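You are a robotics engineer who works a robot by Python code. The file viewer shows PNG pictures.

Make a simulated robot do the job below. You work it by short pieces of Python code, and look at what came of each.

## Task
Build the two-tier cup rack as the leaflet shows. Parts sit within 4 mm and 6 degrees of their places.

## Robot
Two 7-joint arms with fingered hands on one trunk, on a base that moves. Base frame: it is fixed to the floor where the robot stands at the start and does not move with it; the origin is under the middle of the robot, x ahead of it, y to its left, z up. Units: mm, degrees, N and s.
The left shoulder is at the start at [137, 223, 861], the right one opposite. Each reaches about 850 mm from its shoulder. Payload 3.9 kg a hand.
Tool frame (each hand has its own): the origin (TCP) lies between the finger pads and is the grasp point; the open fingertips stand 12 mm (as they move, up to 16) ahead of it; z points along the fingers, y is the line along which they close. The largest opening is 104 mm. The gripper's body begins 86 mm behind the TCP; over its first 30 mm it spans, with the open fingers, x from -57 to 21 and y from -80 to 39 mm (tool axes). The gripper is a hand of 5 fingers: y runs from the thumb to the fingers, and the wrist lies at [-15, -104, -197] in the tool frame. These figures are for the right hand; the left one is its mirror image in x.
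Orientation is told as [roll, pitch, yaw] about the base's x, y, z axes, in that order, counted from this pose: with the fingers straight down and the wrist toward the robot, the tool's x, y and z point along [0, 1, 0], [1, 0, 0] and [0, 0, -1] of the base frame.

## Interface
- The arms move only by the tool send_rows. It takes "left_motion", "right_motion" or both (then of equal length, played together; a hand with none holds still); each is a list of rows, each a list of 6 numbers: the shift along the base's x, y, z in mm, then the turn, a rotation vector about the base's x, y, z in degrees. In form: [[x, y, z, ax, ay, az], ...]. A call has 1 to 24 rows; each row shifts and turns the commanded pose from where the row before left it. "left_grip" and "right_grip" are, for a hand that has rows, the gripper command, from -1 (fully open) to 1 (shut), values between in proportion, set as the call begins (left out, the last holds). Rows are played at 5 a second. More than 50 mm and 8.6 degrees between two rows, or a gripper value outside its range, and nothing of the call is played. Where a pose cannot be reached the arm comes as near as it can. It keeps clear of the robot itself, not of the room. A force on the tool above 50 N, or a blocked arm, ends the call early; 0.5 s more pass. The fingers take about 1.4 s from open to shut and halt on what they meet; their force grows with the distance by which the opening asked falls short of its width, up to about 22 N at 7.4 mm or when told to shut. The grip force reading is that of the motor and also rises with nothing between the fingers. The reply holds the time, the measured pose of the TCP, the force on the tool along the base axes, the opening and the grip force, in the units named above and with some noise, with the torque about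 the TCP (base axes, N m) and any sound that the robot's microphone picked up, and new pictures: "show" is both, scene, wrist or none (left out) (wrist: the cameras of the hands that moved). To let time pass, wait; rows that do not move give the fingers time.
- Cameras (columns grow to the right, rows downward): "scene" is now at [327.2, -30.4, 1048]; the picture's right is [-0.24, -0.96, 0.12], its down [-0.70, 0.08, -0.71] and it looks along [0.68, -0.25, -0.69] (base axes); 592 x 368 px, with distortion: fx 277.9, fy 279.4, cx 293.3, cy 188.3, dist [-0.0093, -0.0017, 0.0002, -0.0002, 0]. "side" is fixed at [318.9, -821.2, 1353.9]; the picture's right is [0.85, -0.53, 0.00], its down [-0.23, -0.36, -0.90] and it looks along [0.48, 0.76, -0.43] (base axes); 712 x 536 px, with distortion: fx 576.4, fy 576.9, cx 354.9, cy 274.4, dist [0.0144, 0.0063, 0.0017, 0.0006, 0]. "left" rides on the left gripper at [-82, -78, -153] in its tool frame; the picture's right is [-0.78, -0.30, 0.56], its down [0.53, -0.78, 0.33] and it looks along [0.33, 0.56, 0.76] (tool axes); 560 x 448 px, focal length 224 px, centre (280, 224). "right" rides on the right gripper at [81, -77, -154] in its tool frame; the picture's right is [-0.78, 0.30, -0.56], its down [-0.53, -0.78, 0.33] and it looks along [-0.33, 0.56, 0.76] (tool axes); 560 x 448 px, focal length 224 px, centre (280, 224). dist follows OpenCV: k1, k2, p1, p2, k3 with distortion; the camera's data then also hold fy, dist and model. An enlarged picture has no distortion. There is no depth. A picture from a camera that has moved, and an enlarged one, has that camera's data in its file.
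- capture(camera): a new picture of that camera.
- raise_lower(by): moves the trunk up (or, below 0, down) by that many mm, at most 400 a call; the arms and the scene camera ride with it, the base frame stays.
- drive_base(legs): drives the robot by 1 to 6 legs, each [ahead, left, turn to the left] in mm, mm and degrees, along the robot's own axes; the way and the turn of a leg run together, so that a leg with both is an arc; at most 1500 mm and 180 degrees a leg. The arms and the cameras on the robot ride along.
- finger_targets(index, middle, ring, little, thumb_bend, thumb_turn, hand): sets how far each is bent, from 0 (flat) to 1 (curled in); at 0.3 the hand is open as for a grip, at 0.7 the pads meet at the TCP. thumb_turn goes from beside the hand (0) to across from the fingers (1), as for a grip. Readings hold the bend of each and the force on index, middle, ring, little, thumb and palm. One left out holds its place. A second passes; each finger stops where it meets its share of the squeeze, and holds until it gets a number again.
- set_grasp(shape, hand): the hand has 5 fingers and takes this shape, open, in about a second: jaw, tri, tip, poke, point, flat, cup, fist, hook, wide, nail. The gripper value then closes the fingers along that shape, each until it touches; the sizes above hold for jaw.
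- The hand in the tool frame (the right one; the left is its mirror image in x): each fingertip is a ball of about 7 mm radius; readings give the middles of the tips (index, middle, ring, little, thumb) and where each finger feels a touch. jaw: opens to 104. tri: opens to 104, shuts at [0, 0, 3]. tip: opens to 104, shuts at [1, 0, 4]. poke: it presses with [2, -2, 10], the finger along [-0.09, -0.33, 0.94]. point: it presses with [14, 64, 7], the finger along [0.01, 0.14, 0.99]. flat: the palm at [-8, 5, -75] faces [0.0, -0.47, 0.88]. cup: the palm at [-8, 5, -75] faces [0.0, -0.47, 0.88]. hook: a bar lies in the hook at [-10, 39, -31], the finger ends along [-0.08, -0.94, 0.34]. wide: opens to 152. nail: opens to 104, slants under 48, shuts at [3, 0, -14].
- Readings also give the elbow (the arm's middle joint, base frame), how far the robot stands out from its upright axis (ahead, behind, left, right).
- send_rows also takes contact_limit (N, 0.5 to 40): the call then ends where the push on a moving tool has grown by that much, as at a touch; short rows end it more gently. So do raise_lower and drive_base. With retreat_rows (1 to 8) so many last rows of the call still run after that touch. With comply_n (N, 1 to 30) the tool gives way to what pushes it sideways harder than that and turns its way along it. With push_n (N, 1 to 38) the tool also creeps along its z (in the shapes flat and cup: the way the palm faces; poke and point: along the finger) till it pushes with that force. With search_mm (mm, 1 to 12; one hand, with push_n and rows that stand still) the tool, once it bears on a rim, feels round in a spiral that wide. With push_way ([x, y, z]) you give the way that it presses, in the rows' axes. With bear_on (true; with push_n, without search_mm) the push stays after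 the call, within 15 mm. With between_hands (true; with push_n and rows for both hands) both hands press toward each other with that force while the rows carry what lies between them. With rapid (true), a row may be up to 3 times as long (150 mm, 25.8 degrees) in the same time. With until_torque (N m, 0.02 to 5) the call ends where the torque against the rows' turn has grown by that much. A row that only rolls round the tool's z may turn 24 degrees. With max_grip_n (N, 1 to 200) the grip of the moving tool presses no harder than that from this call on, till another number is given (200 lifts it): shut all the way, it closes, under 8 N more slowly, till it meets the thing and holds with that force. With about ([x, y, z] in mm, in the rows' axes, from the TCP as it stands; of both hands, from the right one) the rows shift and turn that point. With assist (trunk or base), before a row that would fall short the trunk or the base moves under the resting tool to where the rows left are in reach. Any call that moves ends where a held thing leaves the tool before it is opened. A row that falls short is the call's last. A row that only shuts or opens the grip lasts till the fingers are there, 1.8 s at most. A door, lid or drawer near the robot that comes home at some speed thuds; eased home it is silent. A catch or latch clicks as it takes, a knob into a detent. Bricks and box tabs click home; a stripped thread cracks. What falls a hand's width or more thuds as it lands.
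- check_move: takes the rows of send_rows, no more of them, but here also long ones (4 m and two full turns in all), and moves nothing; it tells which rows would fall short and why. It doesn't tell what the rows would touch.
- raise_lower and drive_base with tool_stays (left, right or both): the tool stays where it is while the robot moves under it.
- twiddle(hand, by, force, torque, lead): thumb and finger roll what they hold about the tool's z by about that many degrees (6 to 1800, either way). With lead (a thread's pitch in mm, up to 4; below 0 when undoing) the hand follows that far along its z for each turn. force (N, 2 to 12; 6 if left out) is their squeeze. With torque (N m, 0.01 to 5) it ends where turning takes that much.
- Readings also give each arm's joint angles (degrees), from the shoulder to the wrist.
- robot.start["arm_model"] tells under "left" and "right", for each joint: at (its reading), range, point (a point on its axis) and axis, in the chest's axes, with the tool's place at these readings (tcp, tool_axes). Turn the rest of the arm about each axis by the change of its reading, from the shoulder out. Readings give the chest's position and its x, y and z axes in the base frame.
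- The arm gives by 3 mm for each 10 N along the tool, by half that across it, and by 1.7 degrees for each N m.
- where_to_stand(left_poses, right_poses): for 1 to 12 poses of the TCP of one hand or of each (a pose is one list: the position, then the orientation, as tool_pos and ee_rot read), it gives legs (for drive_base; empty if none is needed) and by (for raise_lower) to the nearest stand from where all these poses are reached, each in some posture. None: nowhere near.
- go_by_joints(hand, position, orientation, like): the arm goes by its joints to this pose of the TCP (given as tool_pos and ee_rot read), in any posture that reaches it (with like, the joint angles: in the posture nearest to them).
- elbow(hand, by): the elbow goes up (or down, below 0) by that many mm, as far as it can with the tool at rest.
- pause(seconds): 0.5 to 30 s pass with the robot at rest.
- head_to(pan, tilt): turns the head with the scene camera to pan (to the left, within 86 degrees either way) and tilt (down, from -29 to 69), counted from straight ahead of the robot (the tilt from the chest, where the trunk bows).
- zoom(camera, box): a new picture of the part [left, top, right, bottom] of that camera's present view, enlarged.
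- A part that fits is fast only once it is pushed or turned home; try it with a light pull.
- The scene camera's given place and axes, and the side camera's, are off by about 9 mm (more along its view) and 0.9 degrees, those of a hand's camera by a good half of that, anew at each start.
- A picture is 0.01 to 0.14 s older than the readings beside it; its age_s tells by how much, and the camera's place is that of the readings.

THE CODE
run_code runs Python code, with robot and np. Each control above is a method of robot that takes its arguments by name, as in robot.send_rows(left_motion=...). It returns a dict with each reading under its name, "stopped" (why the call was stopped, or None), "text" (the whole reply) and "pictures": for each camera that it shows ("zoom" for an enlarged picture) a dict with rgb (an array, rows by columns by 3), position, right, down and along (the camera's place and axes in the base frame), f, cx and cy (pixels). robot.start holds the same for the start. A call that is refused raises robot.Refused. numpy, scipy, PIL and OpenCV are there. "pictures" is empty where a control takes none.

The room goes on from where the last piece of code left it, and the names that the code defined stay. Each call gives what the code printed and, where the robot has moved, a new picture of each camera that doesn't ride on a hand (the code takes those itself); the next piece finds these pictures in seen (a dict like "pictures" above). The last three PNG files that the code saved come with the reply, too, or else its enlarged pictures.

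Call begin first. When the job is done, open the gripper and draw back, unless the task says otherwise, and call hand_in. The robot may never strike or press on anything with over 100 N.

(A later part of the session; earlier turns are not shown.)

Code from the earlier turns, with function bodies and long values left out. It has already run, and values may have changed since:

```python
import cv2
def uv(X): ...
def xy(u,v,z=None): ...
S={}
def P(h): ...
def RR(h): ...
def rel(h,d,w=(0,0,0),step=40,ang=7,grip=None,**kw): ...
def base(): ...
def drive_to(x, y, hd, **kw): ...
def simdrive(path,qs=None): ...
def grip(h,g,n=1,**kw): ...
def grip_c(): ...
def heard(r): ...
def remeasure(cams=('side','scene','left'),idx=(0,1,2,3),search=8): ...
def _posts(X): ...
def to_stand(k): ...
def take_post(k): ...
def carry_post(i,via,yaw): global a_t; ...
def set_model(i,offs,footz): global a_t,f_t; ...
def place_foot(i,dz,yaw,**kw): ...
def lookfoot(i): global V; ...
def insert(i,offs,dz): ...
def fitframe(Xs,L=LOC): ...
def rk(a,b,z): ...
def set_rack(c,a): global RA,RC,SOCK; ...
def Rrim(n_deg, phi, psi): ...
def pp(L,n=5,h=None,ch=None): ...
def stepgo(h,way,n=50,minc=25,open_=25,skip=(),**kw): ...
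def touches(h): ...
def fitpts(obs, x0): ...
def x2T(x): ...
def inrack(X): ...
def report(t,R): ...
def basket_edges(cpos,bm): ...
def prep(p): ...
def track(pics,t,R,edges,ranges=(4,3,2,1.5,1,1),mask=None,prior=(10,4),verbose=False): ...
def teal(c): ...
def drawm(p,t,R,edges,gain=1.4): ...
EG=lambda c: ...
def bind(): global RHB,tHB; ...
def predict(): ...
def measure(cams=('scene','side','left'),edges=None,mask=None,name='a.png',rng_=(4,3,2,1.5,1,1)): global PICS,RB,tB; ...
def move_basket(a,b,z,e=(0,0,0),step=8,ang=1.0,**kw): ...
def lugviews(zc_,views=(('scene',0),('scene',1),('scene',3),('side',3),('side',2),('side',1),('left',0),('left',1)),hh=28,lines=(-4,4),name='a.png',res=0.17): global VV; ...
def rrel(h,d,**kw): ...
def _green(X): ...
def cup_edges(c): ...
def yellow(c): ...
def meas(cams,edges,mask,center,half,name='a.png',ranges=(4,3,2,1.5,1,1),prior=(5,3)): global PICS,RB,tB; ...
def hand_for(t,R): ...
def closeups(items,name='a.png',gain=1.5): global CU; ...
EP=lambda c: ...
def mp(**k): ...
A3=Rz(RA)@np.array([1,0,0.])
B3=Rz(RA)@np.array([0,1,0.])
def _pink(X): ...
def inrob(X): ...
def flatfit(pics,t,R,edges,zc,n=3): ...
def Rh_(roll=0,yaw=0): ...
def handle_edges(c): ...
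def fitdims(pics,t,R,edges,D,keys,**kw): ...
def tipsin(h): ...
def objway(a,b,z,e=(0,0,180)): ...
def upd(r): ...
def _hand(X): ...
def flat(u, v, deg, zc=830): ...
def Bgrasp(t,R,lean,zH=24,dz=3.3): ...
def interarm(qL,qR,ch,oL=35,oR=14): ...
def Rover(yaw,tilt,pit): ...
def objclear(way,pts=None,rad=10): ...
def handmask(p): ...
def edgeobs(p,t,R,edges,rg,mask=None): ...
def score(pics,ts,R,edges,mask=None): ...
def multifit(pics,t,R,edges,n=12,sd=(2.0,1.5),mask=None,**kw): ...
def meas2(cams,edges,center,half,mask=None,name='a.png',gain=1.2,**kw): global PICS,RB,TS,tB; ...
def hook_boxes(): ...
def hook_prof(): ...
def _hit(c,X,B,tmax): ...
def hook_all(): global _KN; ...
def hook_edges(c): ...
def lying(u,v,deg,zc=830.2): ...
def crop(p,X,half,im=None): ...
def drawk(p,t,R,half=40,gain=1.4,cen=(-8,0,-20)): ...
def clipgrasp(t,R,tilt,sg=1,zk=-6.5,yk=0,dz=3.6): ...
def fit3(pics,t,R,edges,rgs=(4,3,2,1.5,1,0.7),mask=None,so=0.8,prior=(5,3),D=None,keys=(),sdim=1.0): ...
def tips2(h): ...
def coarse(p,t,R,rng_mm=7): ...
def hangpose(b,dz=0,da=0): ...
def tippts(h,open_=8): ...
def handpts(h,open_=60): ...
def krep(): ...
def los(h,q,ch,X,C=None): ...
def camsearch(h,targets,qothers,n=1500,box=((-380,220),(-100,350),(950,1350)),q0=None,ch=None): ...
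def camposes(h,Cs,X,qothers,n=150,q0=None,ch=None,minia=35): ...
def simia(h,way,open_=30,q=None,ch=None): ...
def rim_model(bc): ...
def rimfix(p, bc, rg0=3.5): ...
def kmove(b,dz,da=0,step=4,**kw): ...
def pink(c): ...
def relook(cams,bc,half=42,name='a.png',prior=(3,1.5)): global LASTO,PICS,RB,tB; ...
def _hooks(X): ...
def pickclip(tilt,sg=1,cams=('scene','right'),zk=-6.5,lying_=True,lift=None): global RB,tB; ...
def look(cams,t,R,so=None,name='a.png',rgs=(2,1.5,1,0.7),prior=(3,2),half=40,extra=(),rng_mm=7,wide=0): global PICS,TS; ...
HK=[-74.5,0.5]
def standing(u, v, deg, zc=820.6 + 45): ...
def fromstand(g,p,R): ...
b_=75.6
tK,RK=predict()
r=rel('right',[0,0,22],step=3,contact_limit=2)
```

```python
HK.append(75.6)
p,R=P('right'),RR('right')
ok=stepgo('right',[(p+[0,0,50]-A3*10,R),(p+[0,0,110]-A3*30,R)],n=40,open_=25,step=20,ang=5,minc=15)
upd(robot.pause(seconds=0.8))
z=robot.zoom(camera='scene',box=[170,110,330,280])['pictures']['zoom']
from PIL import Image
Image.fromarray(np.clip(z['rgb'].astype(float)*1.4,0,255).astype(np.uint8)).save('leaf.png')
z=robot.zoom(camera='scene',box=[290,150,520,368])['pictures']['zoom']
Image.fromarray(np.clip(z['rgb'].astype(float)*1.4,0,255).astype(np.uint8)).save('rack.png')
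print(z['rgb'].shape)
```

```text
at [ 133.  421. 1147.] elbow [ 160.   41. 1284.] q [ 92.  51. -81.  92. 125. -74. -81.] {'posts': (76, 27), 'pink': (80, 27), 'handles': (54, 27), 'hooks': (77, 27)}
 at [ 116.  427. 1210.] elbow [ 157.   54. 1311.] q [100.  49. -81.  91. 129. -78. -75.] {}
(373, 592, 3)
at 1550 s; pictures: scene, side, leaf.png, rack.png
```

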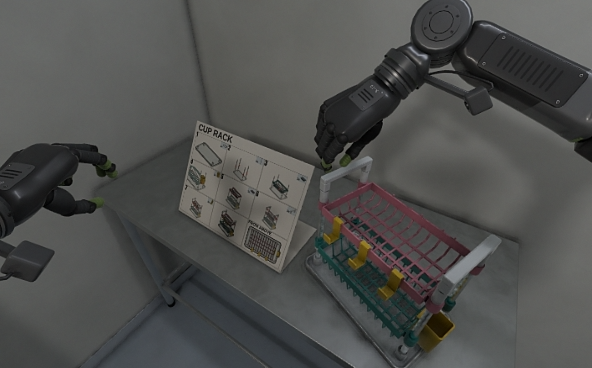

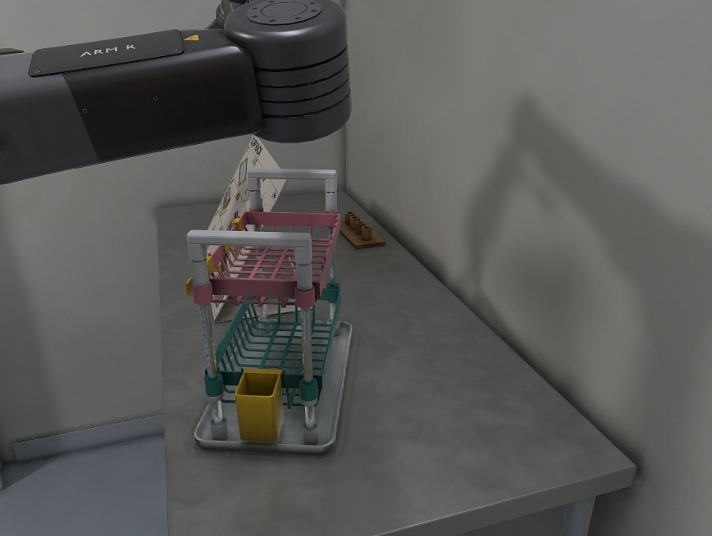

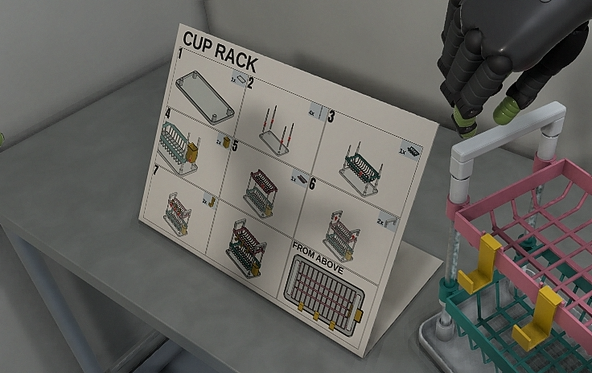

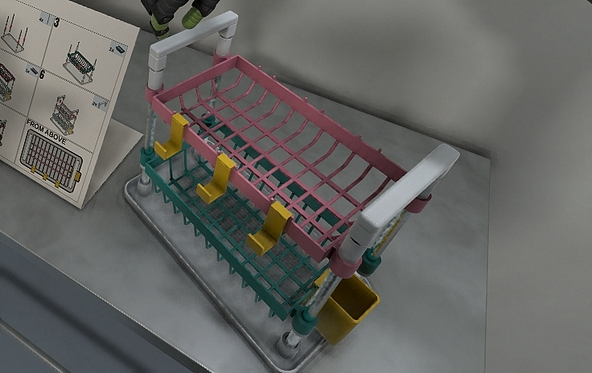

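```python
def zz(cam,box,g=1.5):
    z=robot.zoom(camera=cam,box=box)['pictures']['zoom']
    return np.clip(z['rgb'].astype(float)*g,0,255).astype(np.uint8)
def up(im,k=1.6): return cv2.resize(im,None,fx=k,fy=k,interpolation=cv2.INTER_CUBIC)
a=[zz('scene',[205,205,255,245]),zz('scene',[236,218,290,268]),zz('scene',[178,160,218,195]),zz('scene',[178,195,218,225])]
print([x.shape for x in a])
Image.fromarray(np.vstack([np.hstack([up(a[0]),up(a[1])]),np.hstack([up(a[2]),up(a[3])])])).save('l1.png')
s=[zz('side',[175,220,335,320],1.3),zz('side',[185,350,345,460],1.3)]
print([x.shape for x in s])
Image.fromarray(np.hstack([up(s[0],1.3),up(s[1],1.3)])).save('s1.png')
```

```text
[(373, 592, 3), (373, 592, 3), (373, 592, 3), (373, 592, 3)]
[(539, 712, 3), (539, 712, 3)]
at 1550 s; pictures: l1.png, s1.png
```

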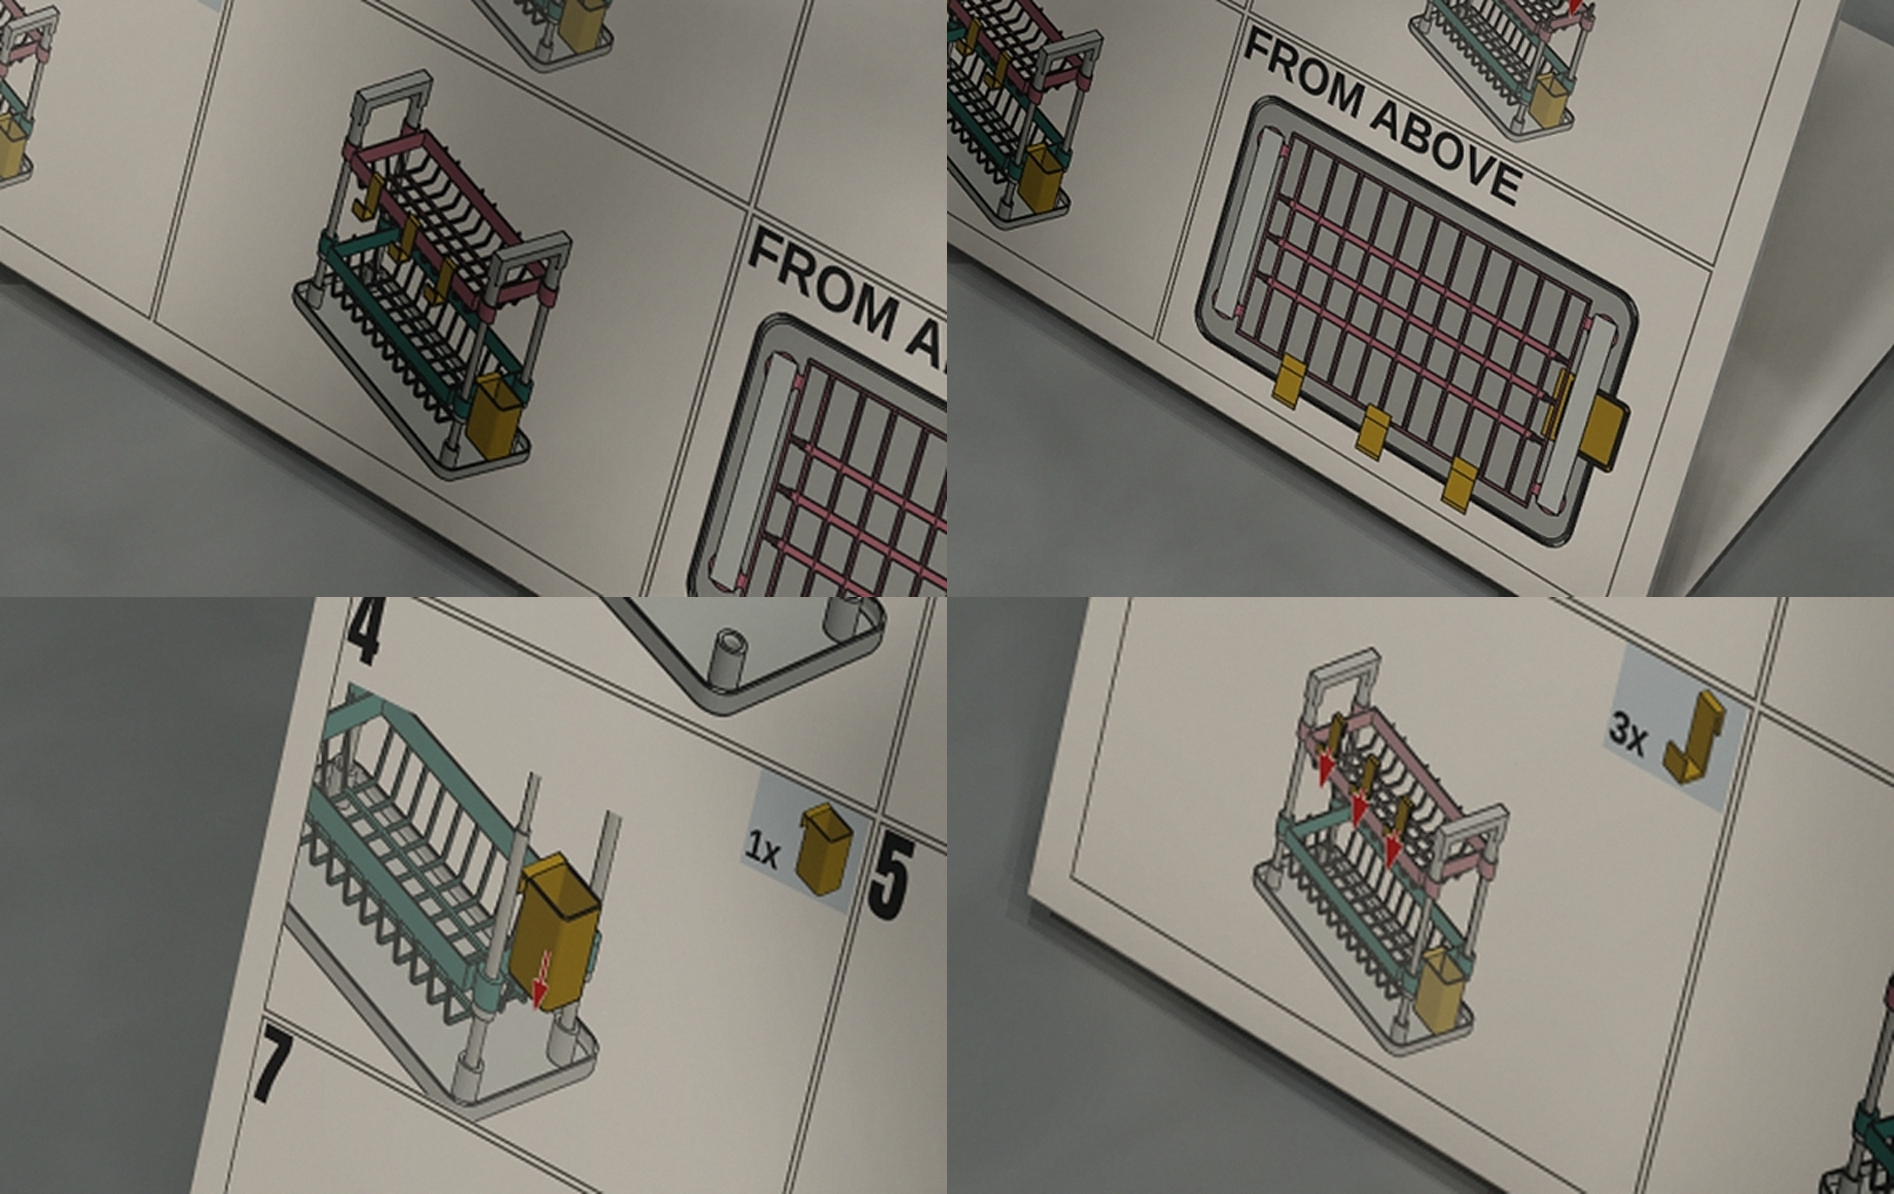

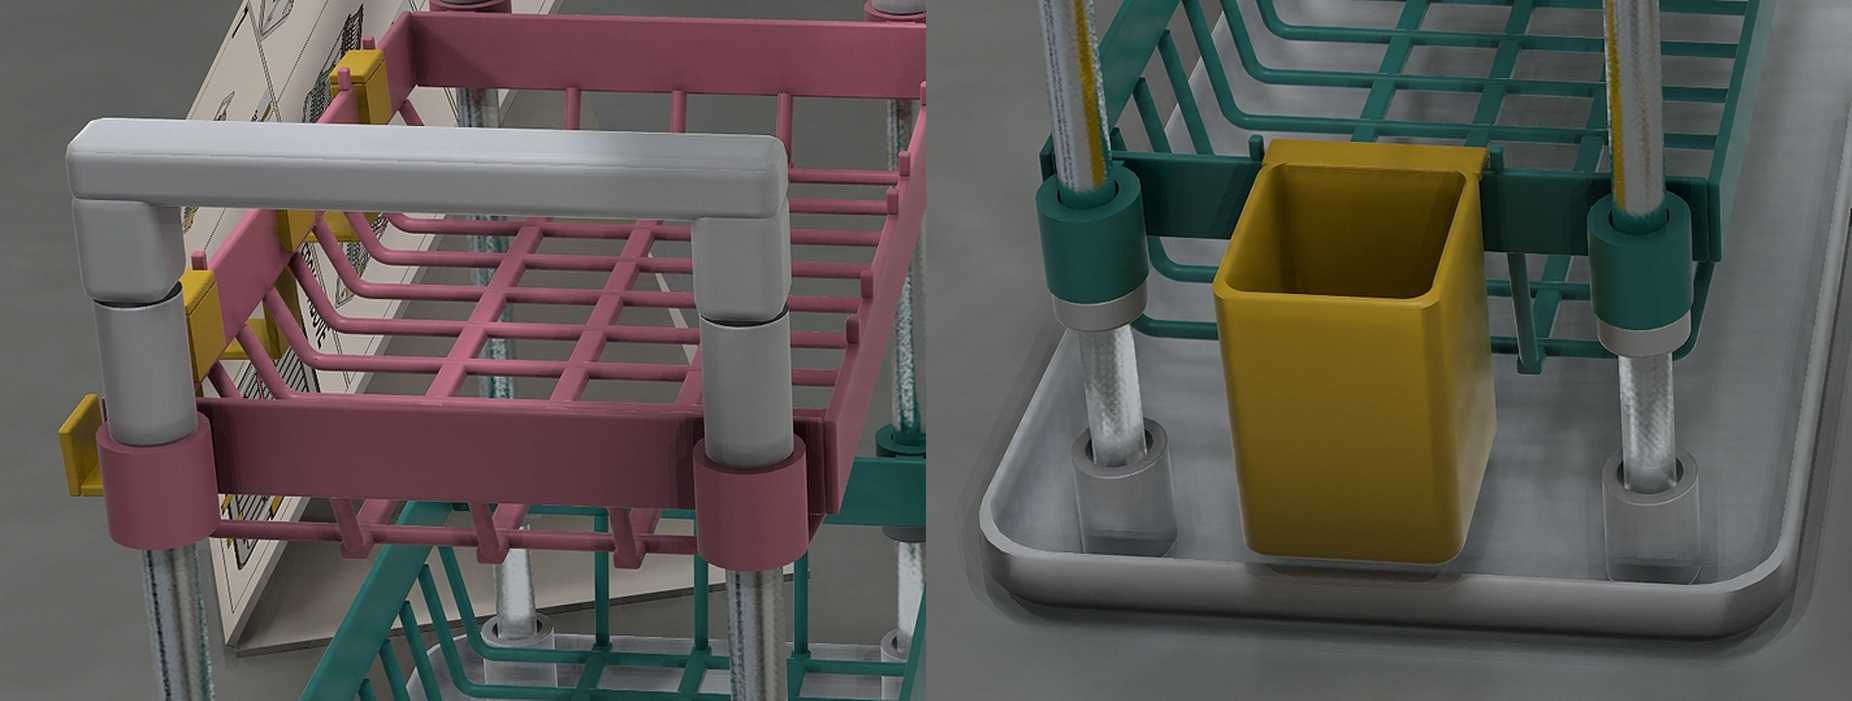

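```python
closeups([('scene',rk(0,142,1075),95),('scene',rk(-62,142,900),70),('scene',rk(-85,0,1040),110),('scene',rk(-40,-150,900),95)],name='a.png')
closeups([('side',rk(0,142,1080),95),('side',rk(0,142,890),100),('right',rk(0,142,1070),90),('left',rk(0,0,980),260)],name='b.png')
```

```text
Traceback (most recent call last):
  File "code247", line 2, in <module>
    closeups([('side',rk(0,142,1080),95),('side',rk(0,142,890),100),('right',rk(0,142,1070),90),('left',rk(0,0,980),260)],name='b.png')
    ~~~~~~~~^^^^^^^^^^^^^^^^^^^^^^^^^^^^^^^^^^^^^^^^^^^^^^^^^^^^^^^^^^^^^^^^^^^^^^^^^^^^^^^^^^^^^^^^^^^^^^^^^^^^^^^^^^^^^^^^^^^^^^^^^^^
  File "code98", line 5, in closeups
    CU=[zat(c,X,h) for c,X,h in items]; grid([z['rgb'] for z in CU],2,name,gain)
        ~~~^^^^^^^
  File "code11", line 36, in zat
    return zoom(cam,[u-hw,v-hh,u+hw,v+hh])
  File "code18", line 5, in zoom
    z=robot.zoom(camera=cam,box=[float(b) for b in box])['pictures']['zoom']
      ~~~~~~~~~~^^^^^^^^^^^^^^^^^^^^^^^^^^^^^^^^^^^^^^^^
Refused: -131.92848397044486 is not a number from 0 to 560
at 1550 s; pictures: a.png
```

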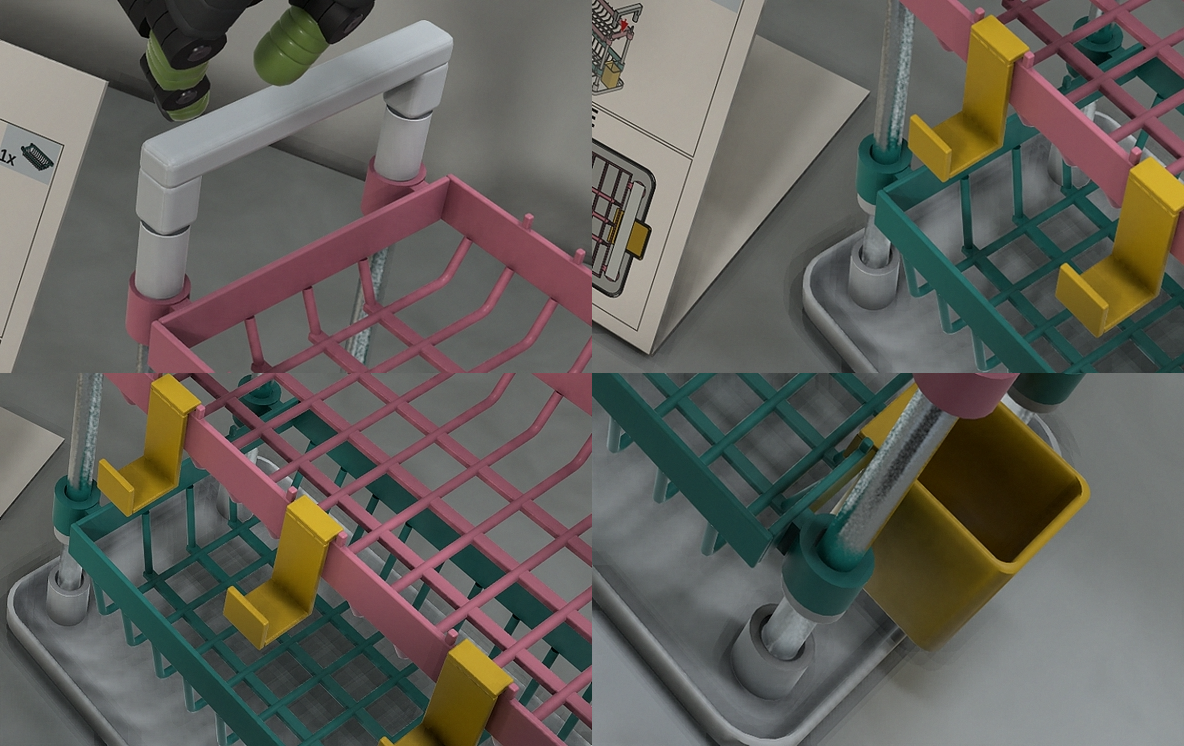

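```python
b=base(); g=(*xy(-640,230,0)[:2],b[2])
m=simdrive([g]); print(m)
if m>60:
    drive_to(*g)
    grip('right',-1,n=8); grip('left',-1,n=8)
    upd(robot.pause(seconds=3))
print(uv(P('right')),uv(P('left')),S['right_grip_width'],S['left_grip_width'],S['right_force'],S['left_force'])
upd(robot.head_to(pan=-15,tilt=33))
a=[zz('side',[165,150,365,300],1.3),zz('side',[170,310,370,460],1.3)]
Image.fromarray(np.hstack([up(a[0],1.3),up(a[1],1.3)])).save('s1.png')
```

```text
drive clearance {('right', 'posts'): (125, 27), ('right', 'pink'): (141, 27), ('right', 'handles'): (94, 27), ('right', 'hooks'): (138, 27)}
94
base [-189.1   -0.5   27.6] uv [-645.56  239.45] out [516.0, 309.0, 487.0, 528.0]
[-199.64  428.21 1208.2 ] [-441.36  708.79 1201.5 ] 97.8 94.8 [-0.8, 0.3, -0.7] [-0.4, 0.2, 1.1]
at 1571 s; pictures: scene, side, s1.png
```

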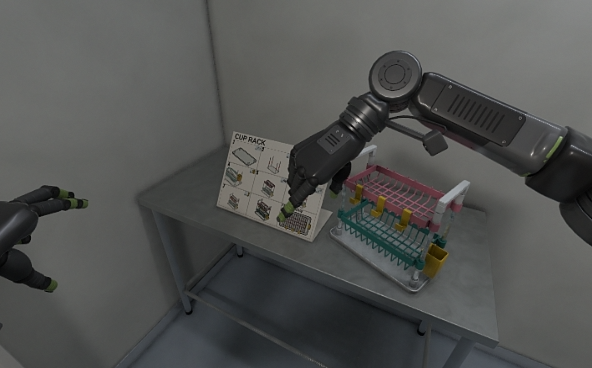

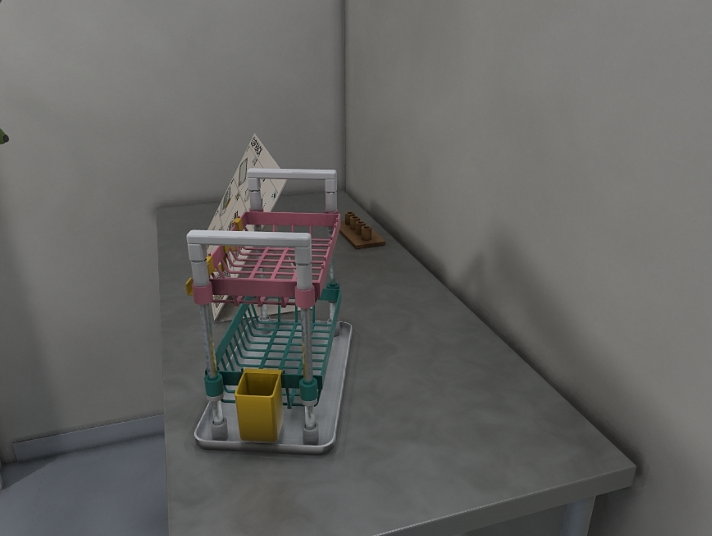

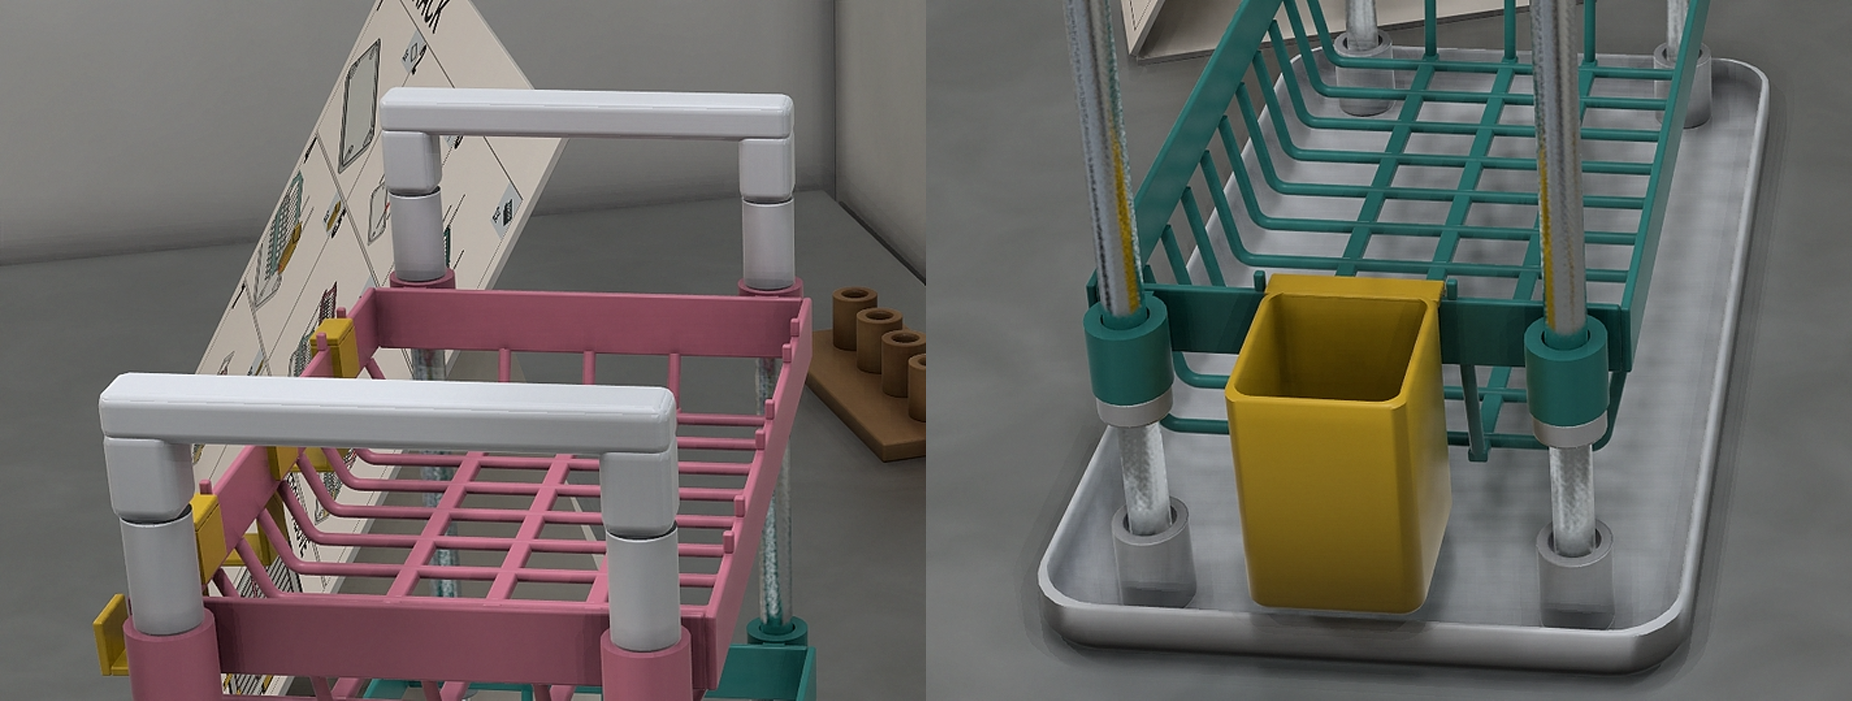

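Request:
hand_in()

```text
Handed in.
```

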